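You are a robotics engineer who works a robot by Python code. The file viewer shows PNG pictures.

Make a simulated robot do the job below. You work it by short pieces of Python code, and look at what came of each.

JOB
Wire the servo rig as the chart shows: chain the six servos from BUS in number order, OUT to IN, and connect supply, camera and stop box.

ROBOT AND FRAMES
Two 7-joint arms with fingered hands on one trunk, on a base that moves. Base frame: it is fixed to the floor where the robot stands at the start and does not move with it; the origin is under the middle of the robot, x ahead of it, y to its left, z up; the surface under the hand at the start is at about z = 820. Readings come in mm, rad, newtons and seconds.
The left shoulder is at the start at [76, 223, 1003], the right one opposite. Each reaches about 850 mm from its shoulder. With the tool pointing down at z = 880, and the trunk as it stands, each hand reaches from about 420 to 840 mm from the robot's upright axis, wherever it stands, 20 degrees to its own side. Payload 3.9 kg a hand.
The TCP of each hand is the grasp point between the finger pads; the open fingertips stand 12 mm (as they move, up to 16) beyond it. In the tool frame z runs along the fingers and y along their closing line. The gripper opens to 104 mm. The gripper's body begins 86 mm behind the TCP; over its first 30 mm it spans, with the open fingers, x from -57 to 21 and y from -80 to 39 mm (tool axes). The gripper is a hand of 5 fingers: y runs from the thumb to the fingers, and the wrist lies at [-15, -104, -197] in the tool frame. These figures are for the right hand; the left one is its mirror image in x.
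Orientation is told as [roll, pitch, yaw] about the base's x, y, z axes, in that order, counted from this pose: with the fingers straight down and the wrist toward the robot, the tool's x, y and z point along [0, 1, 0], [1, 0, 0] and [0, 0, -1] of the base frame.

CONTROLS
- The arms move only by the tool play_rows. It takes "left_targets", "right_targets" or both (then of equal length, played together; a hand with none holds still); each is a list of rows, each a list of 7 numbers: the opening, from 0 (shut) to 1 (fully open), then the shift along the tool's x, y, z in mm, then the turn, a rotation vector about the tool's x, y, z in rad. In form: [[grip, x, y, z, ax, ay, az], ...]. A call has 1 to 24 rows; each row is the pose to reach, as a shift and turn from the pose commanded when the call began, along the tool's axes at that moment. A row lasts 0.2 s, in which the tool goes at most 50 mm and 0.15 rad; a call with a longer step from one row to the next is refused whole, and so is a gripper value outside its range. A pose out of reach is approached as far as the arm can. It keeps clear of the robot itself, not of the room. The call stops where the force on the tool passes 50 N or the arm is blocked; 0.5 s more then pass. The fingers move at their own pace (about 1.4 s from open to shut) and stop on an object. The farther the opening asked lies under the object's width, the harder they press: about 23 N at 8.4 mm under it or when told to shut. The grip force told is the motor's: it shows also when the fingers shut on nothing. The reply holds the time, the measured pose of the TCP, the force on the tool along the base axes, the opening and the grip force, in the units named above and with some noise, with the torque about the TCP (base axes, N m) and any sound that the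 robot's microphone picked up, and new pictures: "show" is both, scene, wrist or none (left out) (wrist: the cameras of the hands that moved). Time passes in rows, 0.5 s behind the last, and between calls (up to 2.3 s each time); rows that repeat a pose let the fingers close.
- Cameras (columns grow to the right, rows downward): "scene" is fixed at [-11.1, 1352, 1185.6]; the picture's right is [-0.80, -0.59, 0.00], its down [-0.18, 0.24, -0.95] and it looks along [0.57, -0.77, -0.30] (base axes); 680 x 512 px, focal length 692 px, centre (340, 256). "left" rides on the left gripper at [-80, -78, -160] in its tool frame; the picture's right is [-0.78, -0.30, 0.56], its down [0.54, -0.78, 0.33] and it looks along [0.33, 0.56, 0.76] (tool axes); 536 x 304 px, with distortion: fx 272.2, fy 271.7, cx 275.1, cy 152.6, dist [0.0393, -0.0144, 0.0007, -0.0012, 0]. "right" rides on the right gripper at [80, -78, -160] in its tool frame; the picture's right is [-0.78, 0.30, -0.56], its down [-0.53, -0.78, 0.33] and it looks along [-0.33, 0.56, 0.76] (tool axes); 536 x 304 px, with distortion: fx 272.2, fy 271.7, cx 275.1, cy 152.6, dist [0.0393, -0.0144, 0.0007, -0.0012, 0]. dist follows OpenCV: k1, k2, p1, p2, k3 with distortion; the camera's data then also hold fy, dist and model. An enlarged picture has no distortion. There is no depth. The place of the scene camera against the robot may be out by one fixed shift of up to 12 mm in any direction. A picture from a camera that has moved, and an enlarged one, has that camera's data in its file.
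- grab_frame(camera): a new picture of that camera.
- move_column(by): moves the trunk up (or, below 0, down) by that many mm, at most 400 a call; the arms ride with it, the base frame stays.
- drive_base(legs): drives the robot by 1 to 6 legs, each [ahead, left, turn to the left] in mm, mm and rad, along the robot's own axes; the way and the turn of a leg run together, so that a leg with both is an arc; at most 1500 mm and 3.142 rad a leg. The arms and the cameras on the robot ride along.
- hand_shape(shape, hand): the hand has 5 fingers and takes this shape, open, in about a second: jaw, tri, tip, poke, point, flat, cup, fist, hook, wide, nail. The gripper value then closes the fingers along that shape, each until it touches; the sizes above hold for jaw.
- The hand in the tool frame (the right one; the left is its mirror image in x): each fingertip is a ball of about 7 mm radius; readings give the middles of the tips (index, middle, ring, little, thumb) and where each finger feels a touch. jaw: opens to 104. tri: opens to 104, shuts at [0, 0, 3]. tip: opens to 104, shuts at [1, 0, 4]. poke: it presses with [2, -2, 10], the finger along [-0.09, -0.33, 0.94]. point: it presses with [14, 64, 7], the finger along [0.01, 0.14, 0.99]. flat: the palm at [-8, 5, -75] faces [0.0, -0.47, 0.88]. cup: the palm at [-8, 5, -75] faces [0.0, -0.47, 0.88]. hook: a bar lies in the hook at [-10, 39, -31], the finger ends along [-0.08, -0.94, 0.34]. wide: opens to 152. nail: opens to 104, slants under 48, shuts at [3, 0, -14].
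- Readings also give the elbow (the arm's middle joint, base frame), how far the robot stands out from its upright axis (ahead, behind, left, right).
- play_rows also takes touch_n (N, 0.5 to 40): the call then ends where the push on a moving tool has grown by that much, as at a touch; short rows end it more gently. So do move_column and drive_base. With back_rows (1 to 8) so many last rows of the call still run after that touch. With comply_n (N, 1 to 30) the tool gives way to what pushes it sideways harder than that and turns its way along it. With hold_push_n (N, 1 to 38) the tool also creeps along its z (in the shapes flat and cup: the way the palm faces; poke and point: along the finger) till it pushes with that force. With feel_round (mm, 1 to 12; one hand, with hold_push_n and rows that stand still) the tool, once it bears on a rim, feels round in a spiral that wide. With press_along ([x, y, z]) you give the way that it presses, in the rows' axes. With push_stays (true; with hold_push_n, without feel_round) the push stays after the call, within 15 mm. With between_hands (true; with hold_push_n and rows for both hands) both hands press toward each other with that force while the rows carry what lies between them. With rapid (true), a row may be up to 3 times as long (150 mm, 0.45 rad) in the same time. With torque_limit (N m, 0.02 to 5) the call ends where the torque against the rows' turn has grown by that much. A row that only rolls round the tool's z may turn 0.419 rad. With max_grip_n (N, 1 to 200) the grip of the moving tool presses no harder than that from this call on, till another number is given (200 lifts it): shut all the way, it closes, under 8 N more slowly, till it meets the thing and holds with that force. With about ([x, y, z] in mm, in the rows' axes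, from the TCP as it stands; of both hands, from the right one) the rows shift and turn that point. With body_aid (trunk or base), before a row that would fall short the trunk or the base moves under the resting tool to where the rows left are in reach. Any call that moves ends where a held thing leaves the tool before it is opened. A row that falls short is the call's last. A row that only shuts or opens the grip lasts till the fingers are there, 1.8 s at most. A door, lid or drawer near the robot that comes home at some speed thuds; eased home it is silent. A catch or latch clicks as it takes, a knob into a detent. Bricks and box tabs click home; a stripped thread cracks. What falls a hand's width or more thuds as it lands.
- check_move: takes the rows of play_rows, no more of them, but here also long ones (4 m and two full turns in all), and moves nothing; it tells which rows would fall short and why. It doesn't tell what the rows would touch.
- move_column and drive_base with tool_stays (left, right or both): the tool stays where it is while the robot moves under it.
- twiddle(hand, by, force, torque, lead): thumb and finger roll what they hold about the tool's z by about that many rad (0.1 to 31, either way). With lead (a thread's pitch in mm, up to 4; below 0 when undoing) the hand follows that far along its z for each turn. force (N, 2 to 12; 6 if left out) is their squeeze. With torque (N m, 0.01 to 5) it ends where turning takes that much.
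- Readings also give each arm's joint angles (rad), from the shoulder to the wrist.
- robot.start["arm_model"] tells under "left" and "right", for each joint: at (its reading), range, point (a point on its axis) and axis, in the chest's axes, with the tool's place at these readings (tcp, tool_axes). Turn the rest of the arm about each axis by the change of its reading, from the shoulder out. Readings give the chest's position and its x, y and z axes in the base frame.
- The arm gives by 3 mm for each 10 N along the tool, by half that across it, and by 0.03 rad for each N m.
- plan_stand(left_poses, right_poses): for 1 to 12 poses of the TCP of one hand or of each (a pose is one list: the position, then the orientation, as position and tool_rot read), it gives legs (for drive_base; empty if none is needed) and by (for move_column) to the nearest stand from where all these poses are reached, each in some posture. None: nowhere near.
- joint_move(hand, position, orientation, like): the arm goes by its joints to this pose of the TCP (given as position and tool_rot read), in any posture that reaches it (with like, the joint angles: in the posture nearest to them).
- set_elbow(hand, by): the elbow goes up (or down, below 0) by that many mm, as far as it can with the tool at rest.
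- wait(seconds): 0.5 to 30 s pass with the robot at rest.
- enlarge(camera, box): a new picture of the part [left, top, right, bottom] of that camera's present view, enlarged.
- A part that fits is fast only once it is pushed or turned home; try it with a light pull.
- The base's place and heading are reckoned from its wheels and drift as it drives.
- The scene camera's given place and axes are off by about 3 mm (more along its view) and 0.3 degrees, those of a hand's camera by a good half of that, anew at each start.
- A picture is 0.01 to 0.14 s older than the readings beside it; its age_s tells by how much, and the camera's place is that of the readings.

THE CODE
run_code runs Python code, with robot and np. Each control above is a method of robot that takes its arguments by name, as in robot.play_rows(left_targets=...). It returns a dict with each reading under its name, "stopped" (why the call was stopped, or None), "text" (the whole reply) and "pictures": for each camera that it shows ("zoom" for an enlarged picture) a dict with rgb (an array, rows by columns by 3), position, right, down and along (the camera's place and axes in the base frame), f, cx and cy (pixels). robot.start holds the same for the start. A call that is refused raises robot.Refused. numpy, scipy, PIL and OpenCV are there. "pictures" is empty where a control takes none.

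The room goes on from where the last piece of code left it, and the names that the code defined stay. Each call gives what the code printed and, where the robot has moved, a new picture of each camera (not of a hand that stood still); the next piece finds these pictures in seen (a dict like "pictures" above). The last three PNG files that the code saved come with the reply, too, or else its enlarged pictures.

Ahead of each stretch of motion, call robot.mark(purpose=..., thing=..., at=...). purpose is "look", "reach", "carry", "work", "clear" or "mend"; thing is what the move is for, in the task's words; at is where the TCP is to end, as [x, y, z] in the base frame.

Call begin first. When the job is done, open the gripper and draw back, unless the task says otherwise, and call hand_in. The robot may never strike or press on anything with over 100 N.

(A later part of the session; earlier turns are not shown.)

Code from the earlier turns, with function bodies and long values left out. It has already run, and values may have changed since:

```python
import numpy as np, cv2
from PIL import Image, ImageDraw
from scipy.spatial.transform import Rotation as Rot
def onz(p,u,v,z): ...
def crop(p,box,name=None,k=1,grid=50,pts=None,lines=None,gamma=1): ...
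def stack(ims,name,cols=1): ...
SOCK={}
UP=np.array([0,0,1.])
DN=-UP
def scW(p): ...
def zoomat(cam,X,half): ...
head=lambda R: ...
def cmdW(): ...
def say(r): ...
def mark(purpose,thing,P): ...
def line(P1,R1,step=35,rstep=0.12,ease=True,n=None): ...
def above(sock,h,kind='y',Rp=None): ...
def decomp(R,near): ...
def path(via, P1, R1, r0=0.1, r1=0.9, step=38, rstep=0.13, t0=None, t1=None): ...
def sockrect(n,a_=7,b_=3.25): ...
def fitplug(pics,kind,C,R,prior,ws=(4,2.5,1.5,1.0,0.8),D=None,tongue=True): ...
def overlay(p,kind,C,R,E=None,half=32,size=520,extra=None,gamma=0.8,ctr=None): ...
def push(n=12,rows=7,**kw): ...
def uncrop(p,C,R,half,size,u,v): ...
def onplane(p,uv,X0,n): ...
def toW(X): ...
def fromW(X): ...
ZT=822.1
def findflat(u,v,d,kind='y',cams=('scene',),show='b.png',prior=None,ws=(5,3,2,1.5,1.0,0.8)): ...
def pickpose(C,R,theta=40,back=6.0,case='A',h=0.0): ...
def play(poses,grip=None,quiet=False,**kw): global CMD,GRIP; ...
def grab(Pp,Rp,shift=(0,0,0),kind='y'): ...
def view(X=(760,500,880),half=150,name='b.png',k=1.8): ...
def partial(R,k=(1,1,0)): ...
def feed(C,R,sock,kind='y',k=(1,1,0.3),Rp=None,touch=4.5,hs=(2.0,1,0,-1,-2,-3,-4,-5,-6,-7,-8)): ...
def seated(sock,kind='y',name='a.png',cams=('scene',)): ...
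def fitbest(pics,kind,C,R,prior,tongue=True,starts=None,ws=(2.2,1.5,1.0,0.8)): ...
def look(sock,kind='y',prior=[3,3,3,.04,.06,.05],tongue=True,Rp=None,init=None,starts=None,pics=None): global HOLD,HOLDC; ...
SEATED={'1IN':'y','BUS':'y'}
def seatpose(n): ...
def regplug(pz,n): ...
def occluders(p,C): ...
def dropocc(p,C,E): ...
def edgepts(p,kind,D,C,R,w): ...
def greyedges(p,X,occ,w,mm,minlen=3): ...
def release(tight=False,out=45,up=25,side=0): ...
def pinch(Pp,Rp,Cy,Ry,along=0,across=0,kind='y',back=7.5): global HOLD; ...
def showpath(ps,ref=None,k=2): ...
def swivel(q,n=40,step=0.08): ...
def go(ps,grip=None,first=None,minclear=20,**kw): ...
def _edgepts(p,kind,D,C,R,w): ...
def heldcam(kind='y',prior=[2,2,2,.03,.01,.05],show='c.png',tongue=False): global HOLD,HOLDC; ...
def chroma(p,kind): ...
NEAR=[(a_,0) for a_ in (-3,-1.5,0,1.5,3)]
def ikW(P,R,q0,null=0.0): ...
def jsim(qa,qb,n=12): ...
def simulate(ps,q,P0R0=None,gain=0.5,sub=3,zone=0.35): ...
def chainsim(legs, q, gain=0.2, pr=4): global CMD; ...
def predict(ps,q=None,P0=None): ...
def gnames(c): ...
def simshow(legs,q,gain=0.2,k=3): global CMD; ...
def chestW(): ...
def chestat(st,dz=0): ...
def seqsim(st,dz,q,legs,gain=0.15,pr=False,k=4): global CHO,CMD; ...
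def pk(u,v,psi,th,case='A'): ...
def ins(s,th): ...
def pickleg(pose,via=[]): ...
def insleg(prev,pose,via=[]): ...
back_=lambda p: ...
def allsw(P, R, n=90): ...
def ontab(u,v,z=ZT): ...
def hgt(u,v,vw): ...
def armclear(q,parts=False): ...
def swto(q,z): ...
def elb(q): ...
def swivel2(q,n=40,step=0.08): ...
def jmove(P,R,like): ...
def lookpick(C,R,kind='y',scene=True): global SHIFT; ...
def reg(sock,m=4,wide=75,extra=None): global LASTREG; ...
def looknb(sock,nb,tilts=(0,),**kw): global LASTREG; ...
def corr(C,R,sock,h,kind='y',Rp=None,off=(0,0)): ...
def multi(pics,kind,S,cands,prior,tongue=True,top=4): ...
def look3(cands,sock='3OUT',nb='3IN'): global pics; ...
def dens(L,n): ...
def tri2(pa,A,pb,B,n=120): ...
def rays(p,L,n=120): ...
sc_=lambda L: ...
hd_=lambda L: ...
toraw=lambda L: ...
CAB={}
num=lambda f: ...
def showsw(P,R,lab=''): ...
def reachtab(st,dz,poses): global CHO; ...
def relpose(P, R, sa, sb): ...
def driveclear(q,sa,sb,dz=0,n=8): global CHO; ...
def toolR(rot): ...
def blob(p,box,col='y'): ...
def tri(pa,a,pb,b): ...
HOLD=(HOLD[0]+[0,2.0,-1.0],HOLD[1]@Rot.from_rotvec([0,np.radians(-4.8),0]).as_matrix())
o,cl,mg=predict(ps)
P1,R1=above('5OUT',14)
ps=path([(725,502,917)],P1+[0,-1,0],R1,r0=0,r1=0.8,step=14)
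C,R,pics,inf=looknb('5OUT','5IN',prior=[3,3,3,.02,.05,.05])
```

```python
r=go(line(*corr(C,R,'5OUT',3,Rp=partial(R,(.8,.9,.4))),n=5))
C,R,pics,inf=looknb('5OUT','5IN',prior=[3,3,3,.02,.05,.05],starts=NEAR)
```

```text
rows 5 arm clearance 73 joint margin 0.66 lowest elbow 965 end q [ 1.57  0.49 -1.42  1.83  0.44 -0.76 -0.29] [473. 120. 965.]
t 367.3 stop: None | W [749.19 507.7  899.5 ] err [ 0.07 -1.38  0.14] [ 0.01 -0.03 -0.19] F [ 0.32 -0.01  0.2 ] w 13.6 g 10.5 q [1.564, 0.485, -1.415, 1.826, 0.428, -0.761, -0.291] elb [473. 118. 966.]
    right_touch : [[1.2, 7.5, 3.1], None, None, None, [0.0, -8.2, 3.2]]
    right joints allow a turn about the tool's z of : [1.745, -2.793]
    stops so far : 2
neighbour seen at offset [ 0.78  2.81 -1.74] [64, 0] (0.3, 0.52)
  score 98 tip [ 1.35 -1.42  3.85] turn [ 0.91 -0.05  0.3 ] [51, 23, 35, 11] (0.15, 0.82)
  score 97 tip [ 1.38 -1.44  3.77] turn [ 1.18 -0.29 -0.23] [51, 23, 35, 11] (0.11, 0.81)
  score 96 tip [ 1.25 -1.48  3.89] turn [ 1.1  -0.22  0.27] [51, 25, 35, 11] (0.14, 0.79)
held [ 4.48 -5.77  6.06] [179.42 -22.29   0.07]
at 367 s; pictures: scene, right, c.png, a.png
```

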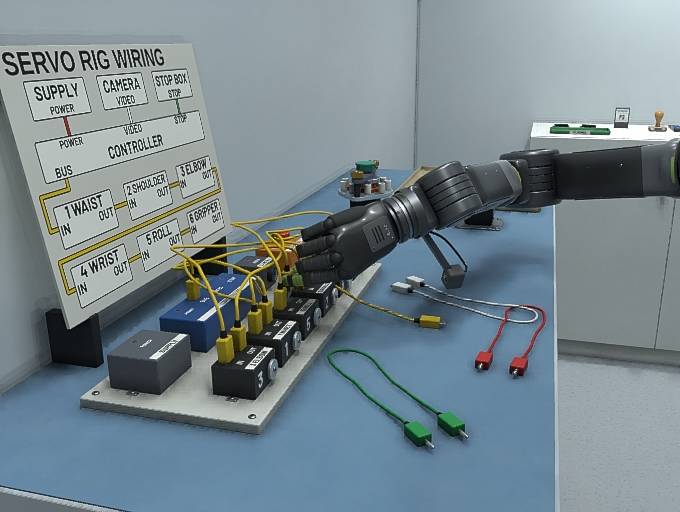

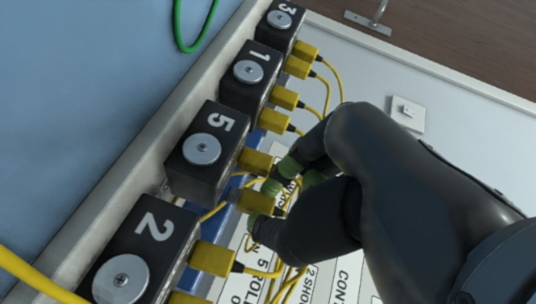

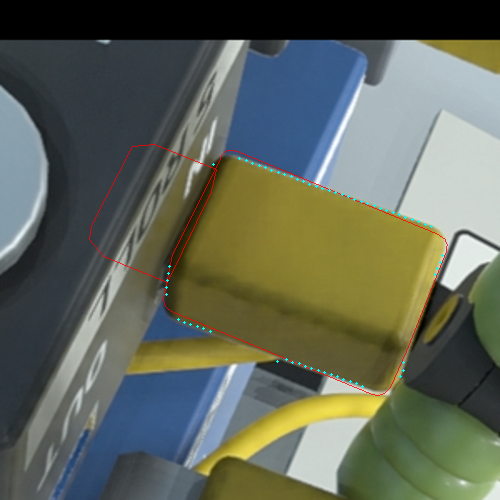

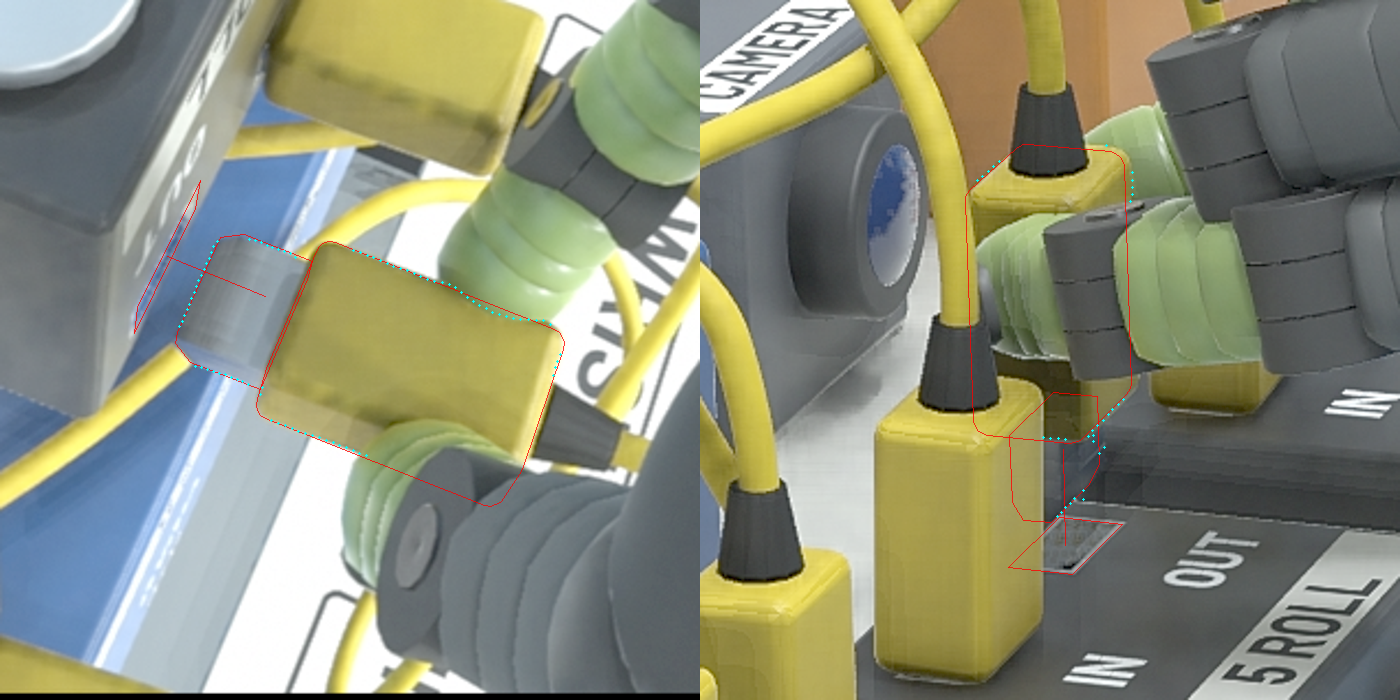

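```python
mark('work','yellow plug into 5 OUT',SOCK['5OUT']+[-4,0,19])
d=feed(C+[-0.4,0,0],R,'5OUT',k=(.6,.5,.3))
zz=zoomat('scene',SOCK['5OUT']+UP*15,30); z2=zoomat('right',SOCK['5OUT']+UP*12,30); stack([crop(z2,[0,0,536,304],k=1.3,grid=0,gamma=.6),crop(zz,[0,0,680,512],grid=0,gamma=.6)],'a.png',cols=2)
```

```text
t 369.9 stop: stopped in row 11 (right hand): the force on the tool changed by as much as was asked; the commanded pose now lies on the row's line, as far along as the tool got | W [746.25 508.68 892.9 ] err [-1.98 -0.17  5.2 ] [-0.2   0.19 -0.15] F [-0.56  0.21  1.9 ] w 11.9 g 23.3 q [1.539, 0.483, -1.412, 1.829, 0.401, -0.759, -0.279] elb [469. 123. 954.]
    right_touch : [[0.4, 8.4, 3.1], None, None, None, [-0.3, -7.5, 3.0]]
    right joints allow a turn about the tool's z of : [1.745, -2.793]
    stops so far : 2
    stopped in row 11 (right hand) : the force on the tool changed by as much as was asked; the commanded pose now lies on the row's line, as far along as the tool got
depth by arm -2.7
at 370 s; pictures: scene, right, a.png
```

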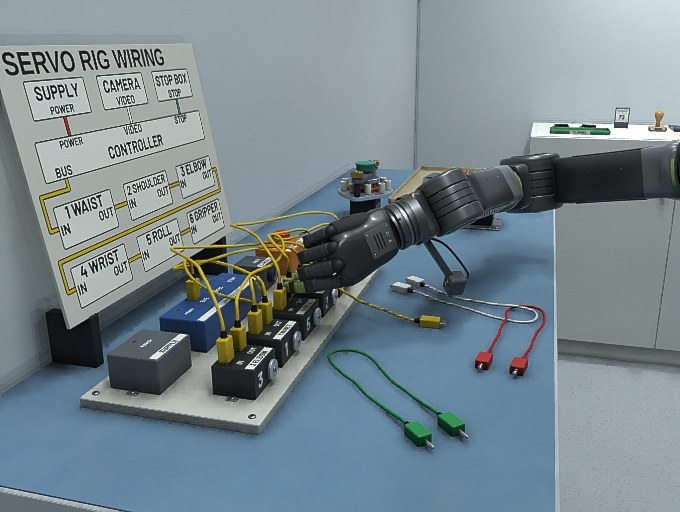

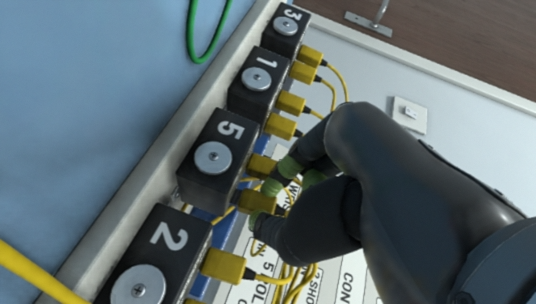

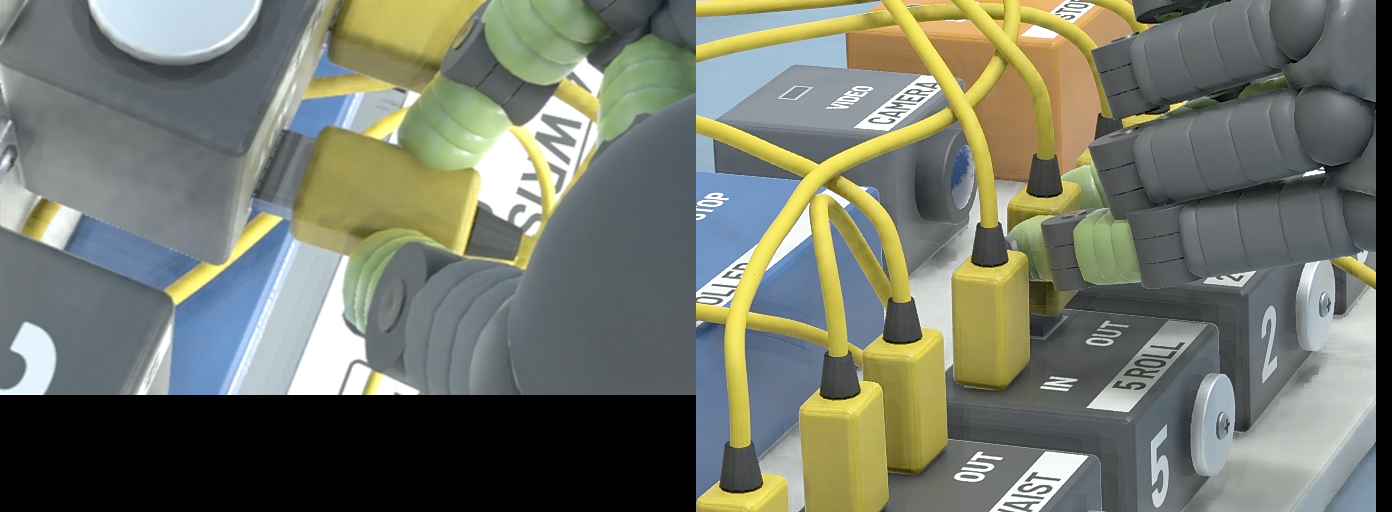

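```python
r=push(14,rows=11)
g_,im=seated('5OUT',cams=('scene','right'))
```

```text
t 372.6 stop: None | W [746.3  510.26 886.3 ] err [ 0.05  1.58 -6.6 ] [ 0.39 -0.75  0.18] F [-0.95  0.03 13.7 ] w 12.1 g 23.4 q [1.511, 0.482, -1.408, 1.826, 0.361, -0.745, -0.274] elb [469. 121. 950.]
    right_mean force : [-0.8, -0.41, 10.53]
    right_touch : [[0.1, 8.0, 3.1], None, None, None, [-0.6, -7.6, 1.8]]
    right joints allow a turn about the tool's z of : [1.571, -2.793]
    stops so far : 2
5OUT gap 0.97 [12, 0] (0.26, 0.67)
at 373 s; pictures: scene, right, a.png
```

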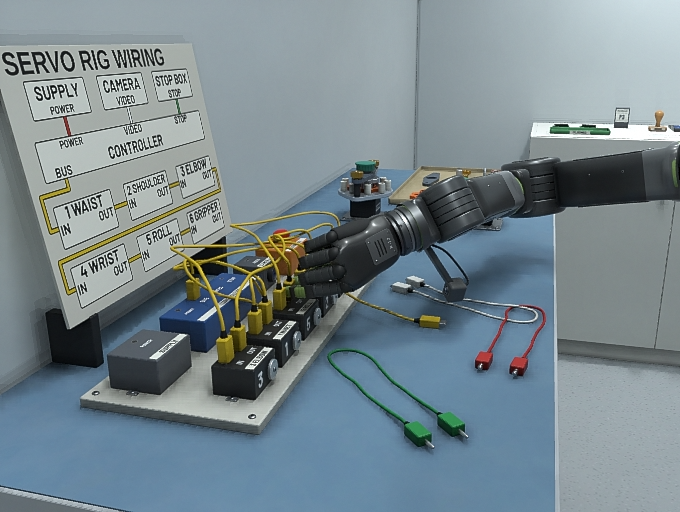

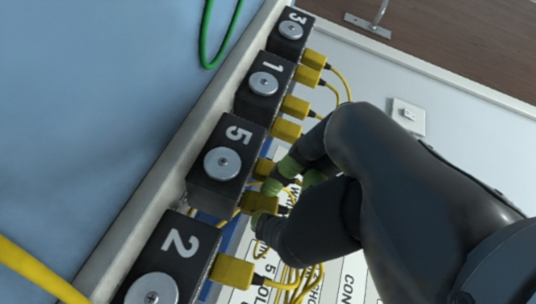

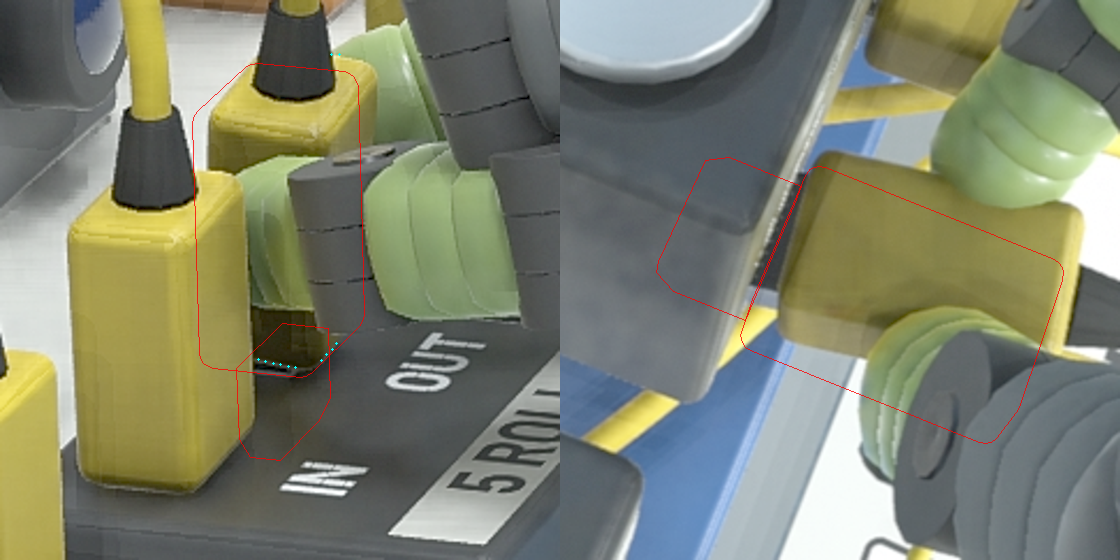

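```python
Pc,Rc=cmdW()
ps=[(Pc+np.array([1.6,-1.2,0])*min(1,(i+1)/4),Rc) for i in range(9)]
r=play(ps,hold_push_n=16,press_along=[float(v) for v in Rc.T@DN])
g_,im=seated('5OUT',cams=('scene','right'))
```

```text
t 374.5 stop: None | W [747.44 507.28 885.1 ] err [-0.46 -1.78 -1.2 ] [-0.   -0.11  0.  ] F [-1.55 -1.03 15.1 ] w 12.1 g 22.9 q [1.51, 0.485, -1.408, 1.82, 0.36, -0.737, -0.276] elb [472. 119. 949.]
    right_mean force : [-0.79, -1.33, 15.31]
    right_touch : [[1.2, 8.3, 3.6], None, None, None, [1.0, -8.4, 1.3]]
    right joints allow a turn about the tool's z of : [1.571, -2.793]
    heard : snap
    stops so far : 2
5OUT gap -0.62 [11, 0] (0.11, 0.64)
at 375 s; pictures: scene, a.png
```

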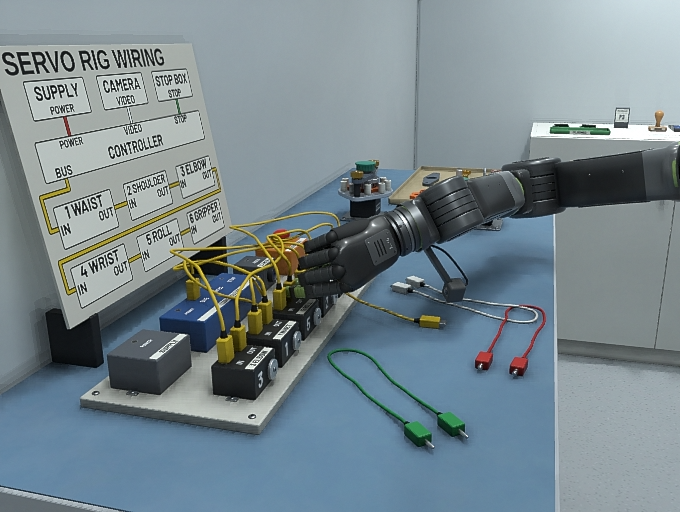

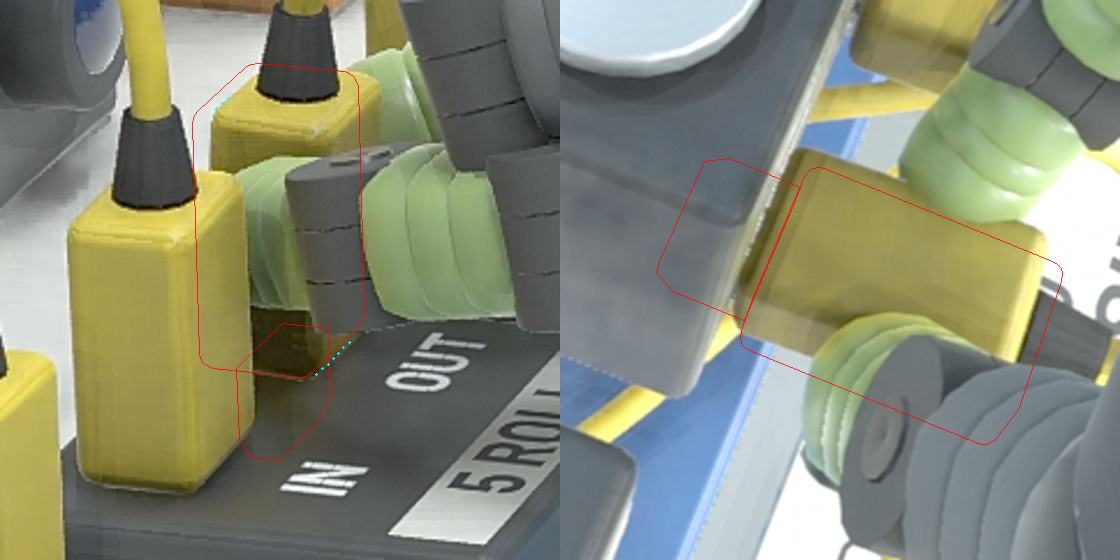

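```python
SEATED['5OUT']='y'
Cy,Ry=findflat(567,452,160,'y',cams=('scene',))
rl=release(True,out=60,up=42)
mark('clear','yellow plug in 5 OUT',rl[-1][0])
r=go(rl,grip=[0.17]*4+[0.19,0.22])
g_,im=seated('5OUT')
Cy,Ry=findflat(*Cy[:2],head(Ry),'y',cams=('scene',))
Pp,Rp=pickpose(Cy,Ry,27,6.7,'A')
ps=path([(640,490,930),(600,465,905)],Pp+UP*16,Rp,r0=0.3,r1=0.9,t0=0.0,t1=0.85)
o,cl,mg=predict(ps); print(len(ps),cl,mg,o[-1])
```

```text
plug [567.96 454.2  827.75] 157.5 [1, 0] (0.79, 0.0)
rows 6 arm clearance 71 joint margin 0.45 lowest elbow 956 end q [ 1.58  0.53 -1.37  2.07  0.42 -0.95 -0.23] [467. 106. 974.]
t 376.2 stop: None | W [688.49 506.09 925.  ] err [ 3.32  0.81 -9.65] [-0.33  0.81 -0.18] F [ 0.12 -0.26 -0.3 ] w 22.4 g 0.1 q [1.564, 0.529, -1.361, 2.063, 0.421, -0.953, -0.234] elb [469. 111. 965.]
    right joints allow a turn about the tool's z of : [2.094, -2.967]
    stops so far : 2
5OUT gap 0.17 [40, 0] (0.2, 0.72)
plug [569.08 457.43 827.75] 161.0 [0, 0] None
15 62.16961497863589 0.43280982036880156 (array([ 1.51,  0.59, -1.19,  1.62,  1.93, -1.27, -0.14]), array([454.34,  89.17, 955.74]))
at 376 s; pictures: scene, right, a.png, b.png
```

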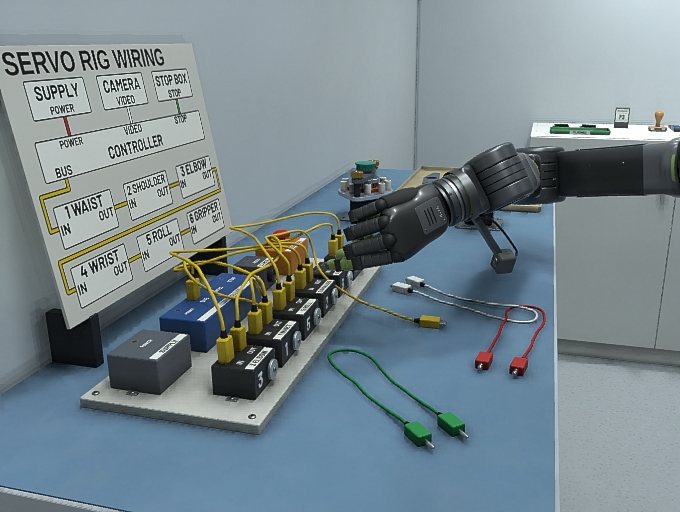

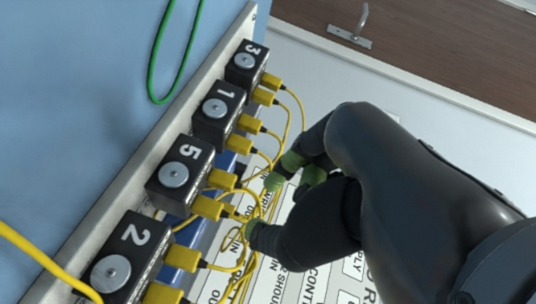

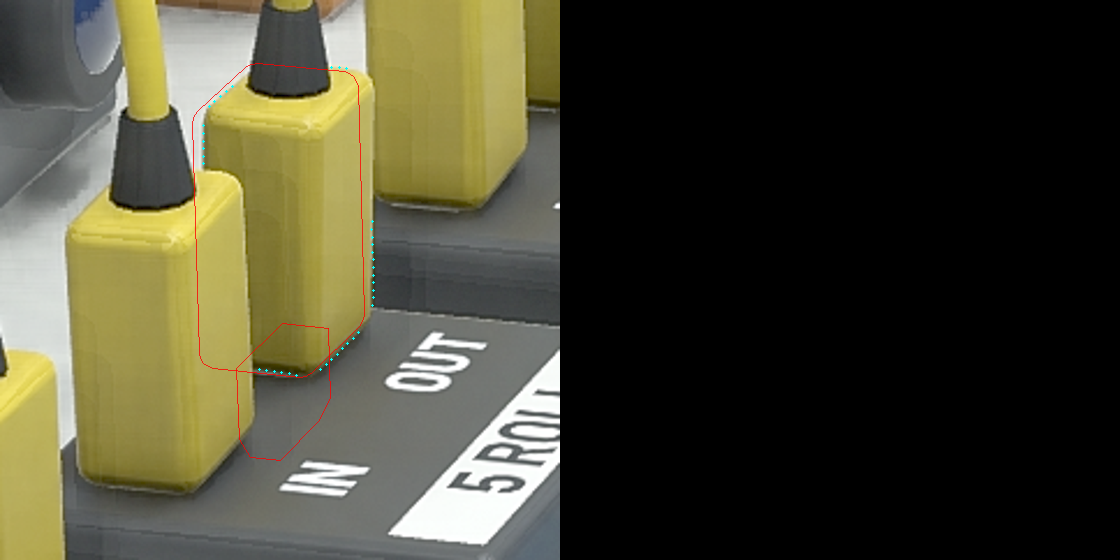

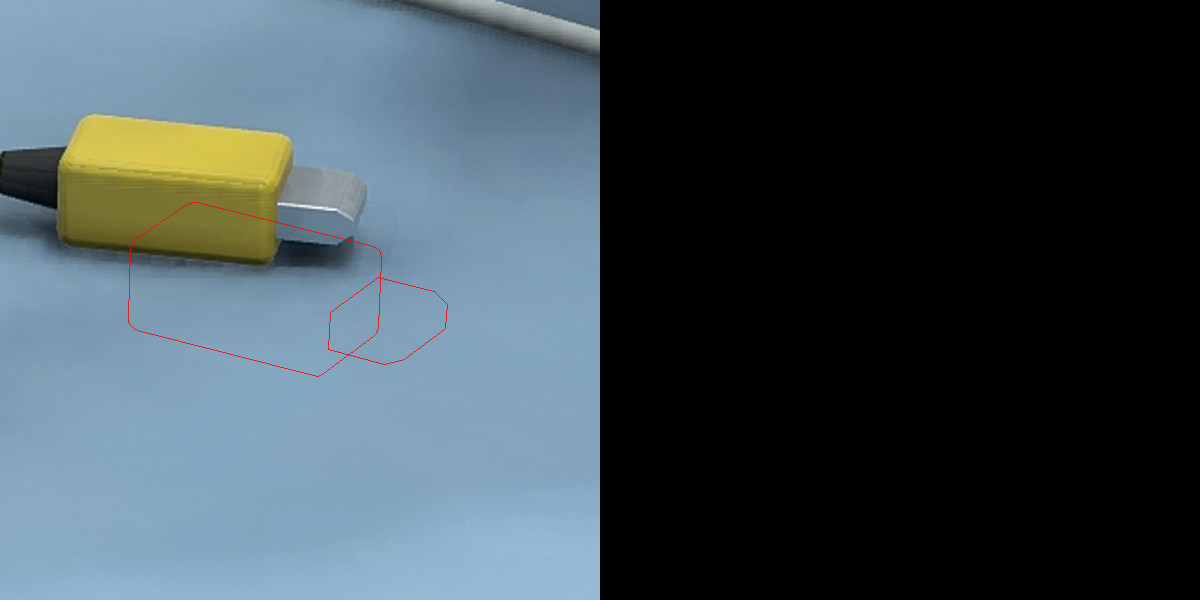

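```python
S_=scW(seen['scene']); X=onz(S_,429.5,321.5,ZT+6); print(X)
for h_ in (165,175):
    Cy,Ry=findflat(X[0],X[1],h_,'y',cams=('scene',))
Pp,Rp=pickpose(Cy,Ry,27,6.7,'A')
ps=path([(645,485,930),(605,452,905)],Pp+UP*16,Rp,r0=0.3,r1=0.9,t0=0.0,t1=0.85)
o,cl,mg=predict(ps); print(len(ps),cl,mg,o[-1])
```

```text
[583.23 430.17 828.1 ]
plug [582.53 430.77 827.74] 178.4 [72, 24] (0.09, 0.95)
plug [582.52 430.84 827.75] 178.4 [72, 23] (0.08, 0.96)
15 38.22984515827325 0.43212825687733725 (array([ 1.56,  0.49, -1.22,  1.37,  2.07, -1.51, -0.52]), array([472.38, 117.84, 966.5 ]))
at 376 s; pictures: b.png
```

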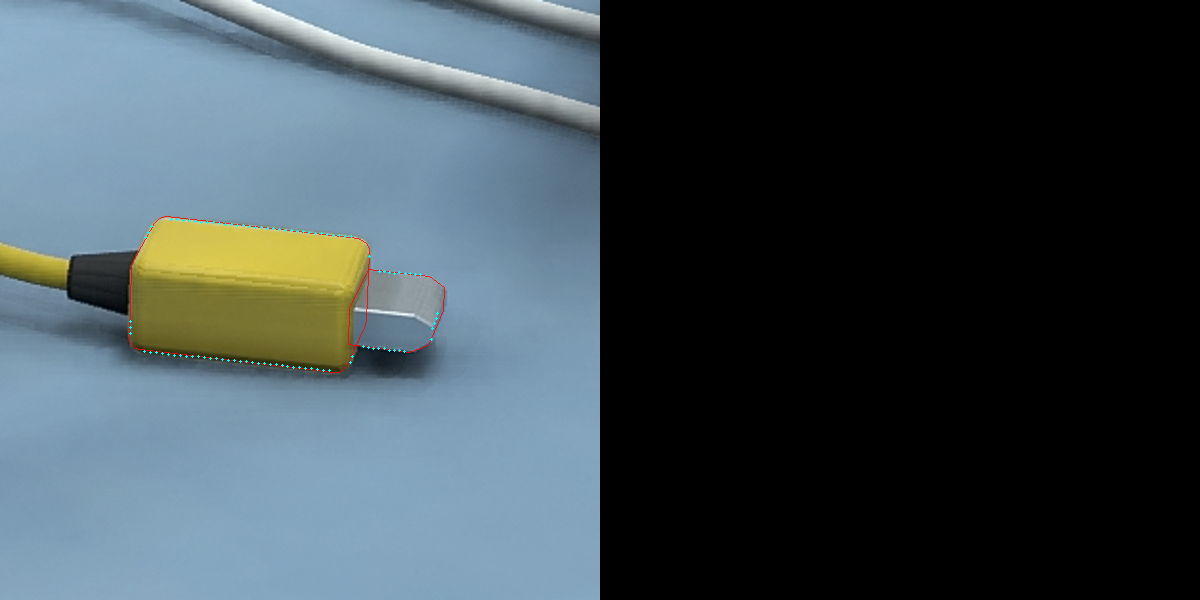

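```python
ps=path([(640,480,930),(603,445,900)],Pp+UP*16,Rp,r0=0.3,r1=0.9,t0=0.05,t1=0.9)
mark('reach','yellow cable 5 OUT to 6 IN, free plug',Pp)
r=go(ps,grip=0.23)
Cy,Ry=lookpick(Cy,Ry,scene=True)
```

```text
rows 15 arm clearance 38 joint margin 0.4 lowest elbow 967 end q [ 1.56  0.49 -1.23  1.37  2.07 -1.51 -0.52] [472. 118. 967.]
t 379.7 stop: None | W [591.59 430.86 851.2 ] err [-0.37  0.79  0.58] [0.4  0.09 0.11] F [-1.08 -0.03 -0.2 ] w 24.2 g 0.1 q [1.569, 0.496, -1.241, 1.372, 2.089, -1.492, -0.529] elb [474. 116. 970.]
    right joints allow a turn about the tool's z of : [3.316, -0.873]
    stops so far : 2
scene sees plug at [582.44 430.79 827.75] 178.6 [67, 0] (0.04, 0.97)
hand camera sees plug at [583.24 433.06 827.76] -179.9 [93, 0] (0.02, 0.97)
pinch point in plug axes by hand camera [-5.5   5.88 20.39] heading error -1.6
at 380 s; pictures: scene, right, a.png
```

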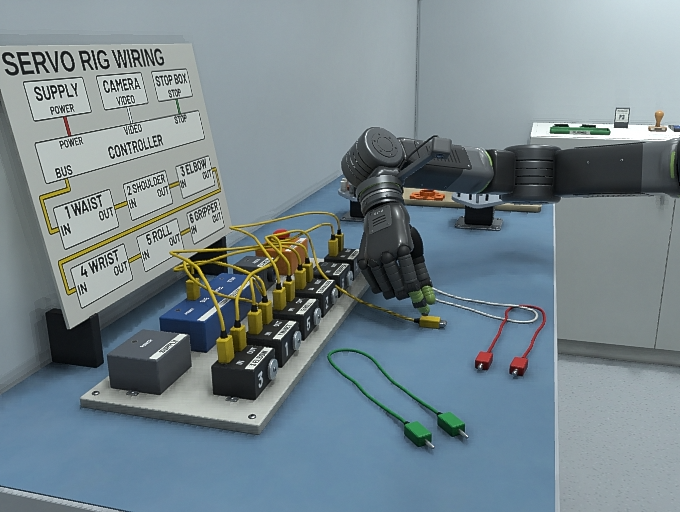

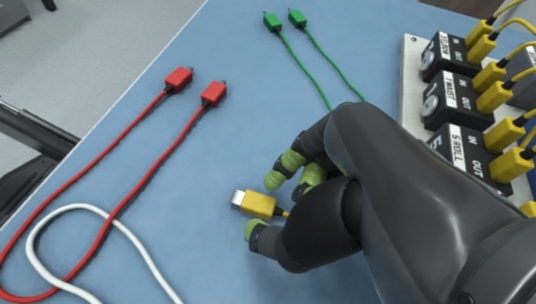

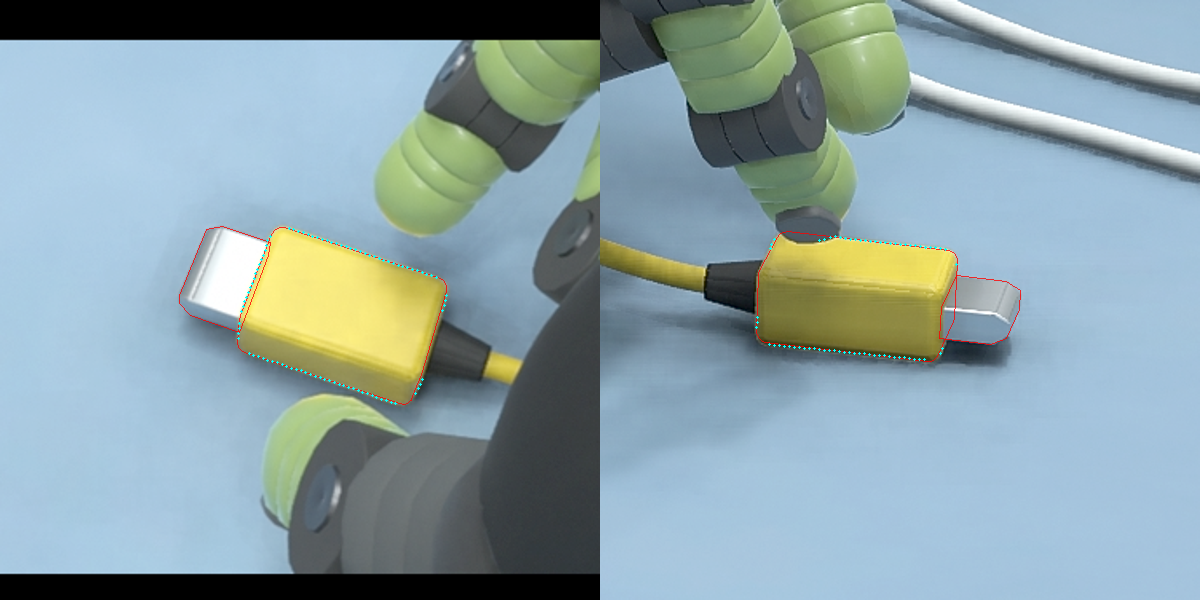

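```python
RZ=[zoomat('right',np.array([505,524,829.]),30),zoomat('right',np.array([467,528,829.]),30),zoomat('right',np.array([538,688,829.]),45)]
o=pinch(Pp,Rp,Cy,Ry,along=-1.0,across=-6.0,kind='y',back=6.5)
stack([Image.fromarray(p['rgb']) for p in RZ],'b.png',cols=3)
```

```text
t 382.1 stop: stopped in row 9 (right hand): the force on the tool changed by as much as was asked; the commanded pose now lies on the row's line, as far along as the tool got | W [593.17 435.72 833.3 ] err [ 0.59 -1.15  2.67] [-0.18 -0.12  0.11] F [ 0.03  0.95 -0.1 ] w 24.5 g 0.1 q [1.543, 0.476, -1.251, 1.358, 2.058, -1.475, -0.541] elb [475. 122. 961.]
    right_touch : [None, None, None, None, [-6.4, -22.2, 12.2]]
    right joints allow a turn about the tool's z of : [3.316, -0.873]
    stops so far : 2
    stopped in row 9 (right hand) : the force on the tool changed by as much as was asked; the commanded pose now lies on the row's line, as far along as the tool got
touch height error -1.3
t 383.8 stop: None | W [593.11 435.85 833.2 ] err [-0.06  0.13 -0.1 ] [ 0.11 -0.   -0.  ] F [ 0.51  0.24 -0.6 ] w 12.2 g 10.2 q [1.543, 0.476, -1.251, 1.358, 2.059, -1.475, -0.541] elb [475. 122. 961.]
    right_mean force : [0.0, -0.21, 0.15]
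    right_touch : [[1.0, 7.6, 3.7], None, None, None, [-0.6, -8.3, 3.4]]
    right joints allow a turn about the tool's z of : [3.316, -0.873]
    stops so far : 2
[1.1, 13.1, 3.6] [0.0, -13.5, 2.9]
held (hand cam) [ 6.68 -1.53  9.04] [-179.88  -26.79   -2.16] [71, 0] (0.03, 0.89)
at 384 s; pictures: scene, right, c.png, b.png
```

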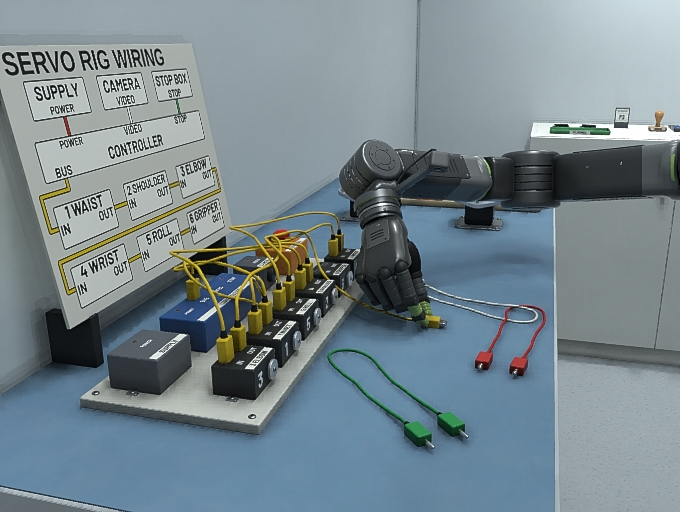

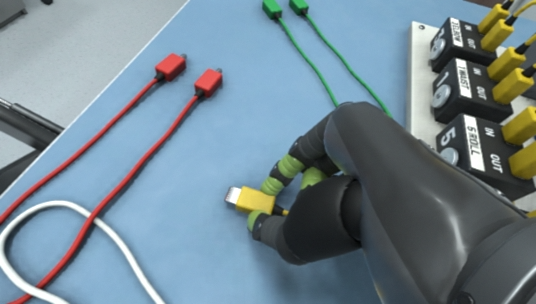

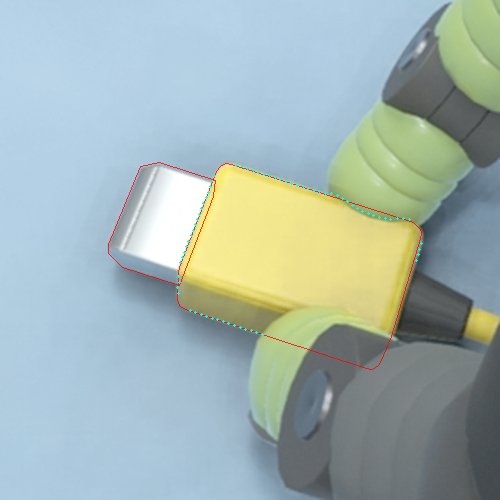

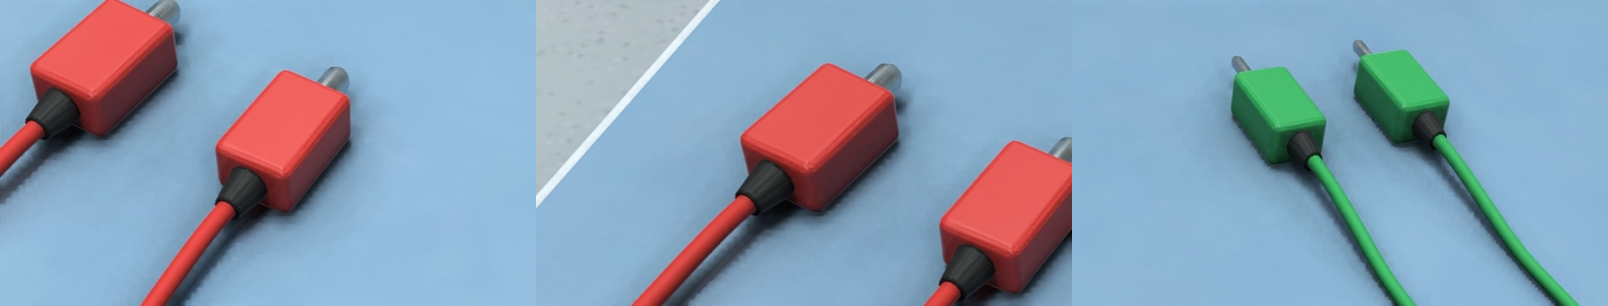

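```python
P1,R1=above('6IN',14); Pc,Rc=cmdW()
ps=path([Pc+[2,-3,45],(625,405,945),(665,386,948)],np.array([705,383,925.]),R1,r0=0.1,r1=0.8,t0=0.08,t1=0.85,step=28)
mark('carry','yellow plug to 6 IN',SOCK['6IN']+[-5,0,20])
r=go(ps)
view((760,440,910),150,'a.png'); heldcam('y',show='c.png',tongue=True)
```

```text
rows 15 arm clearance 41 joint margin 0.32 lowest elbow 968 end q [ 1.49  0.89 -1.23  2.09  0.78 -0.7  -0.52] [394.  13. 968.]
t 387.3 stop: None | W [703.65 383.27 924.3 ] err [-1.35  0.27 -0.7 ] [-0.43  0.34  0.17] F [-0.33 -0.31  0.3 ] w 13.3 g 10.3 q [1.489, 0.888, -1.216, 2.086, 0.799, -0.707, -0.538] elb [395.  15. 966.]
    right_touch : [[1.5, 8.4, 2.9], None, None, None, [0.5, -7.4, 3.0]]
    right joints allow a turn about the tool's z of : [2.094, -4.014]
    stops so far : 2
held (hand cam) [ 6.34 -0.35  8.2 ] [179.58 -26.7   -1.1 ] [56, 31] (0.08, 0.89)
at 387 s; pictures: scene, right, a.png, c.png
```

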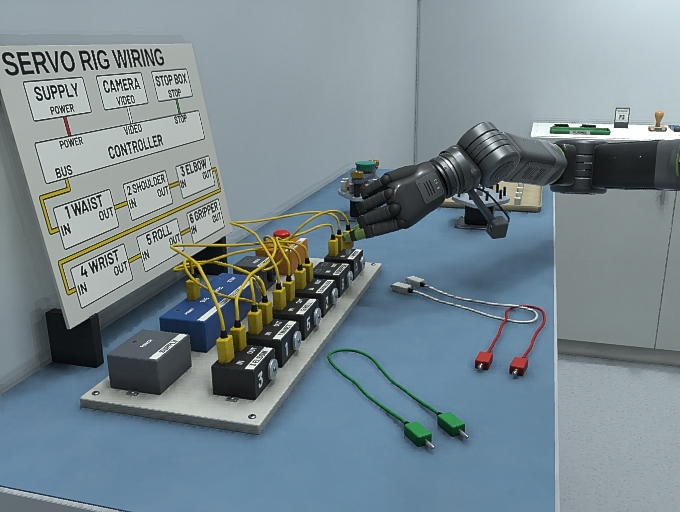

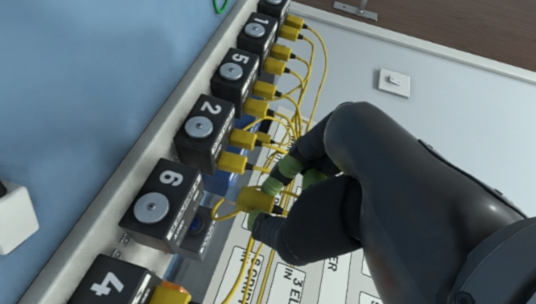

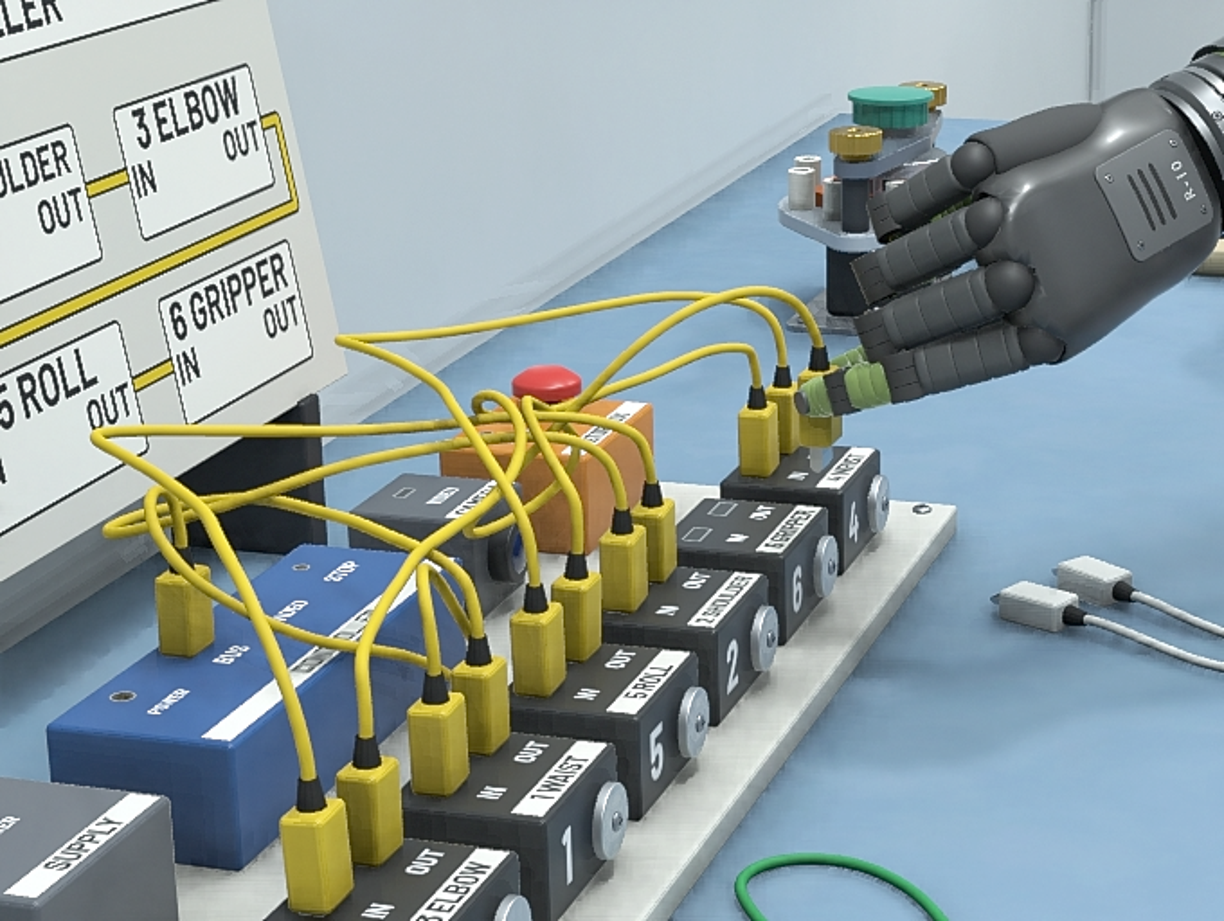

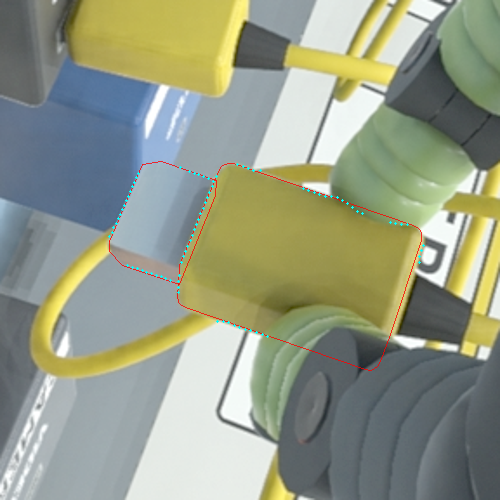

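```python
P1,R1=above('6IN',12)
ps=path([(727,384,915)],P1+[1,3.5,-2],R1,r0=0,r1=0.8,step=14)
r=go(ps)
C,R,pics,inf=look('6IN',prior=[3,3,3,.02,.05,.05])
```

```text
rows 4 arm clearance 80 joint margin 0.47 lowest elbow 963 end q [ 1.5   0.81 -1.26  1.91  0.83 -0.63 -0.63] [410.  31. 963.]
t 388.7 stop: None | W [748.84 387.61 909.6 ] err [0.72 1.58 0.94] [ 0.16 -0.19 -0.23] F [-0.51 -0.24 -0.3 ] w 13.3 g 10.1 q [1.489, 0.808, -1.25, 1.918, 0.813, -0.635, -0.62] elb [411.  32. 963.]
    right_touch : [[0.7, 7.4, 3.3], None, None, None, [0.8, -8.0, 2.9]]
    right joints allow a turn about the tool's z of : [1.745, -3.84]
    stops so far : 2
reg ['t2IN', 't2OUT', 't6IN', 't6OUT', 't6IN', 't6OUT', 'l6'] [-1.3  -1.66  0.58  1.37  0.18  0.39] 0.04
  score 159 tip [ 0.05  1.18 12.41] turn [-0.18 -0.07  0.15] [69, 48, 36, 20] (0.06, 0.92)
  score 156 tip [-0.    1.18 12.41] turn [-0.17 -0.2   0.27] [69, 48, 36, 20] (0.06, 0.9)
  score 153 tip [ 0.02  1.19 12.4 ] turn [-0.23 -0.19  0.28] [69, 48, 35, 20] (0.07, 0.89)
held [ 5.68 -4.34  6.09] [179.49 -26.44  -1.08]
at 389 s; pictures: scene, right, a.png
```

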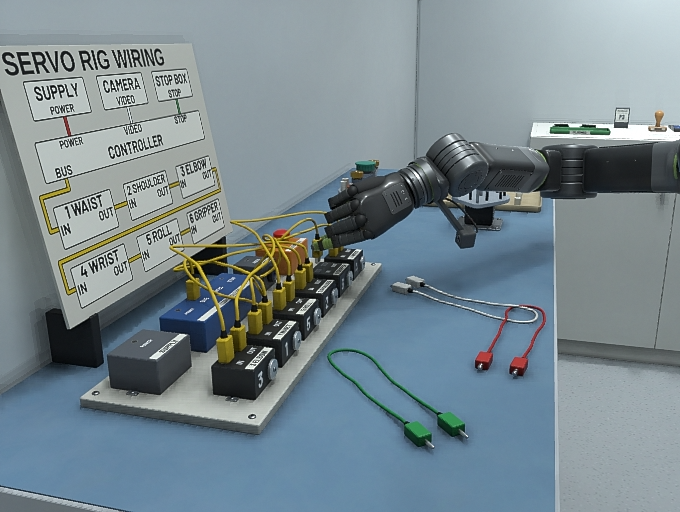

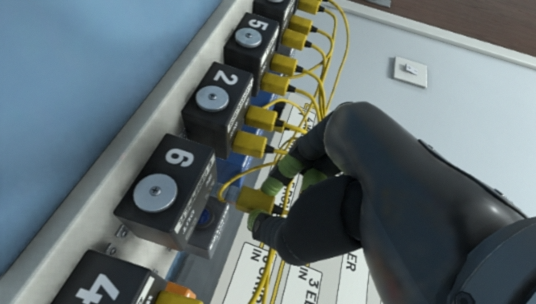

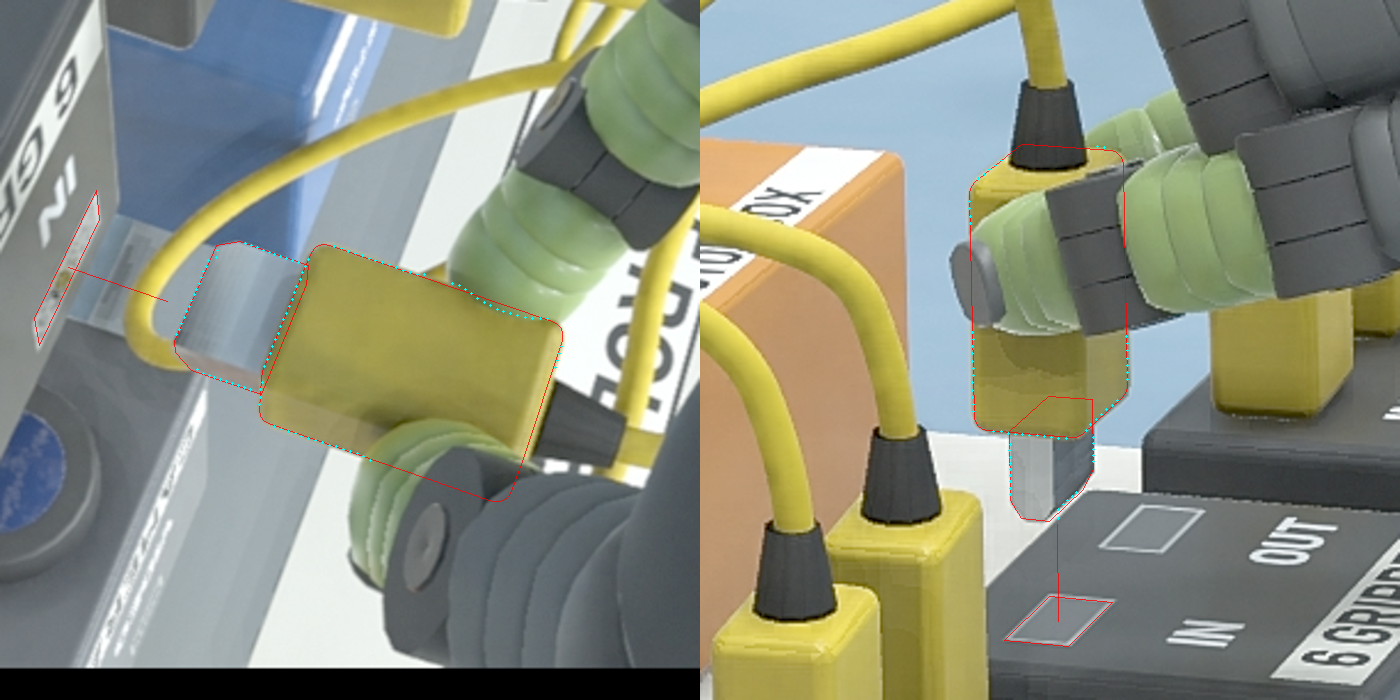

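```python
r=go(line(*corr(C,R,'6IN',3,Rp=partial(R,(1,.9,.4))),n=4))
C,R,pics,inf=look('6IN',prior=[3,3,3,.02,.05,.05],starts=NEAR)
```

```text
rows 4 arm clearance 74 joint margin 0.6 lowest elbow 956 end q [ 1.47  0.81 -1.25  1.92  0.79 -0.62 -0.62] [409.  32. 956.]
t 389.9 stop: None | W [748.78 384.86 900.6 ] err [ 0.03 -1.66  0.43] [ 0.13  0.06 -0.06] F [ 0.43 -0.27  0.8 ] w 13.3 g 10.3 q [1.48, 0.815, -1.271, 1.915, 0.789, -0.609, -0.606] elb [410.  33. 960.]
    right_touch : [[1.5, 8.1, 3.3], None, None, None, [1.3, -8.2, 3.3]]
    right joints allow a turn about the tool's z of : [1.571, -3.84]
    stops so far : 2
reg ['t2IN', 't6IN', 't6OUT', 't6IN', 't6OUT'] [-1.14 -1.25  1.41 -1.31 -0.45  0.8 ] 0.03
  score 134 tip [ 0.56 -0.81  3.64] turn [-0.62  0.22  0.44] [72, 46, 35, 19] (0.06, 0.78)
  score 134 tip [ 0.58 -0.81  3.64] turn [-0.62  0.26  0.47] [72, 46, 35, 19] (0.06, 0.78)
  score 133 tip [ 0.56 -0.83  3.64] turn [-0.56  0.19  0.55] [72, 45, 35, 19] (0.07, 0.78)
held [ 5.29 -3.72  6.39] [179.53 -26.73  -0.52]
at 390 s; pictures: scene, right, a.png
```

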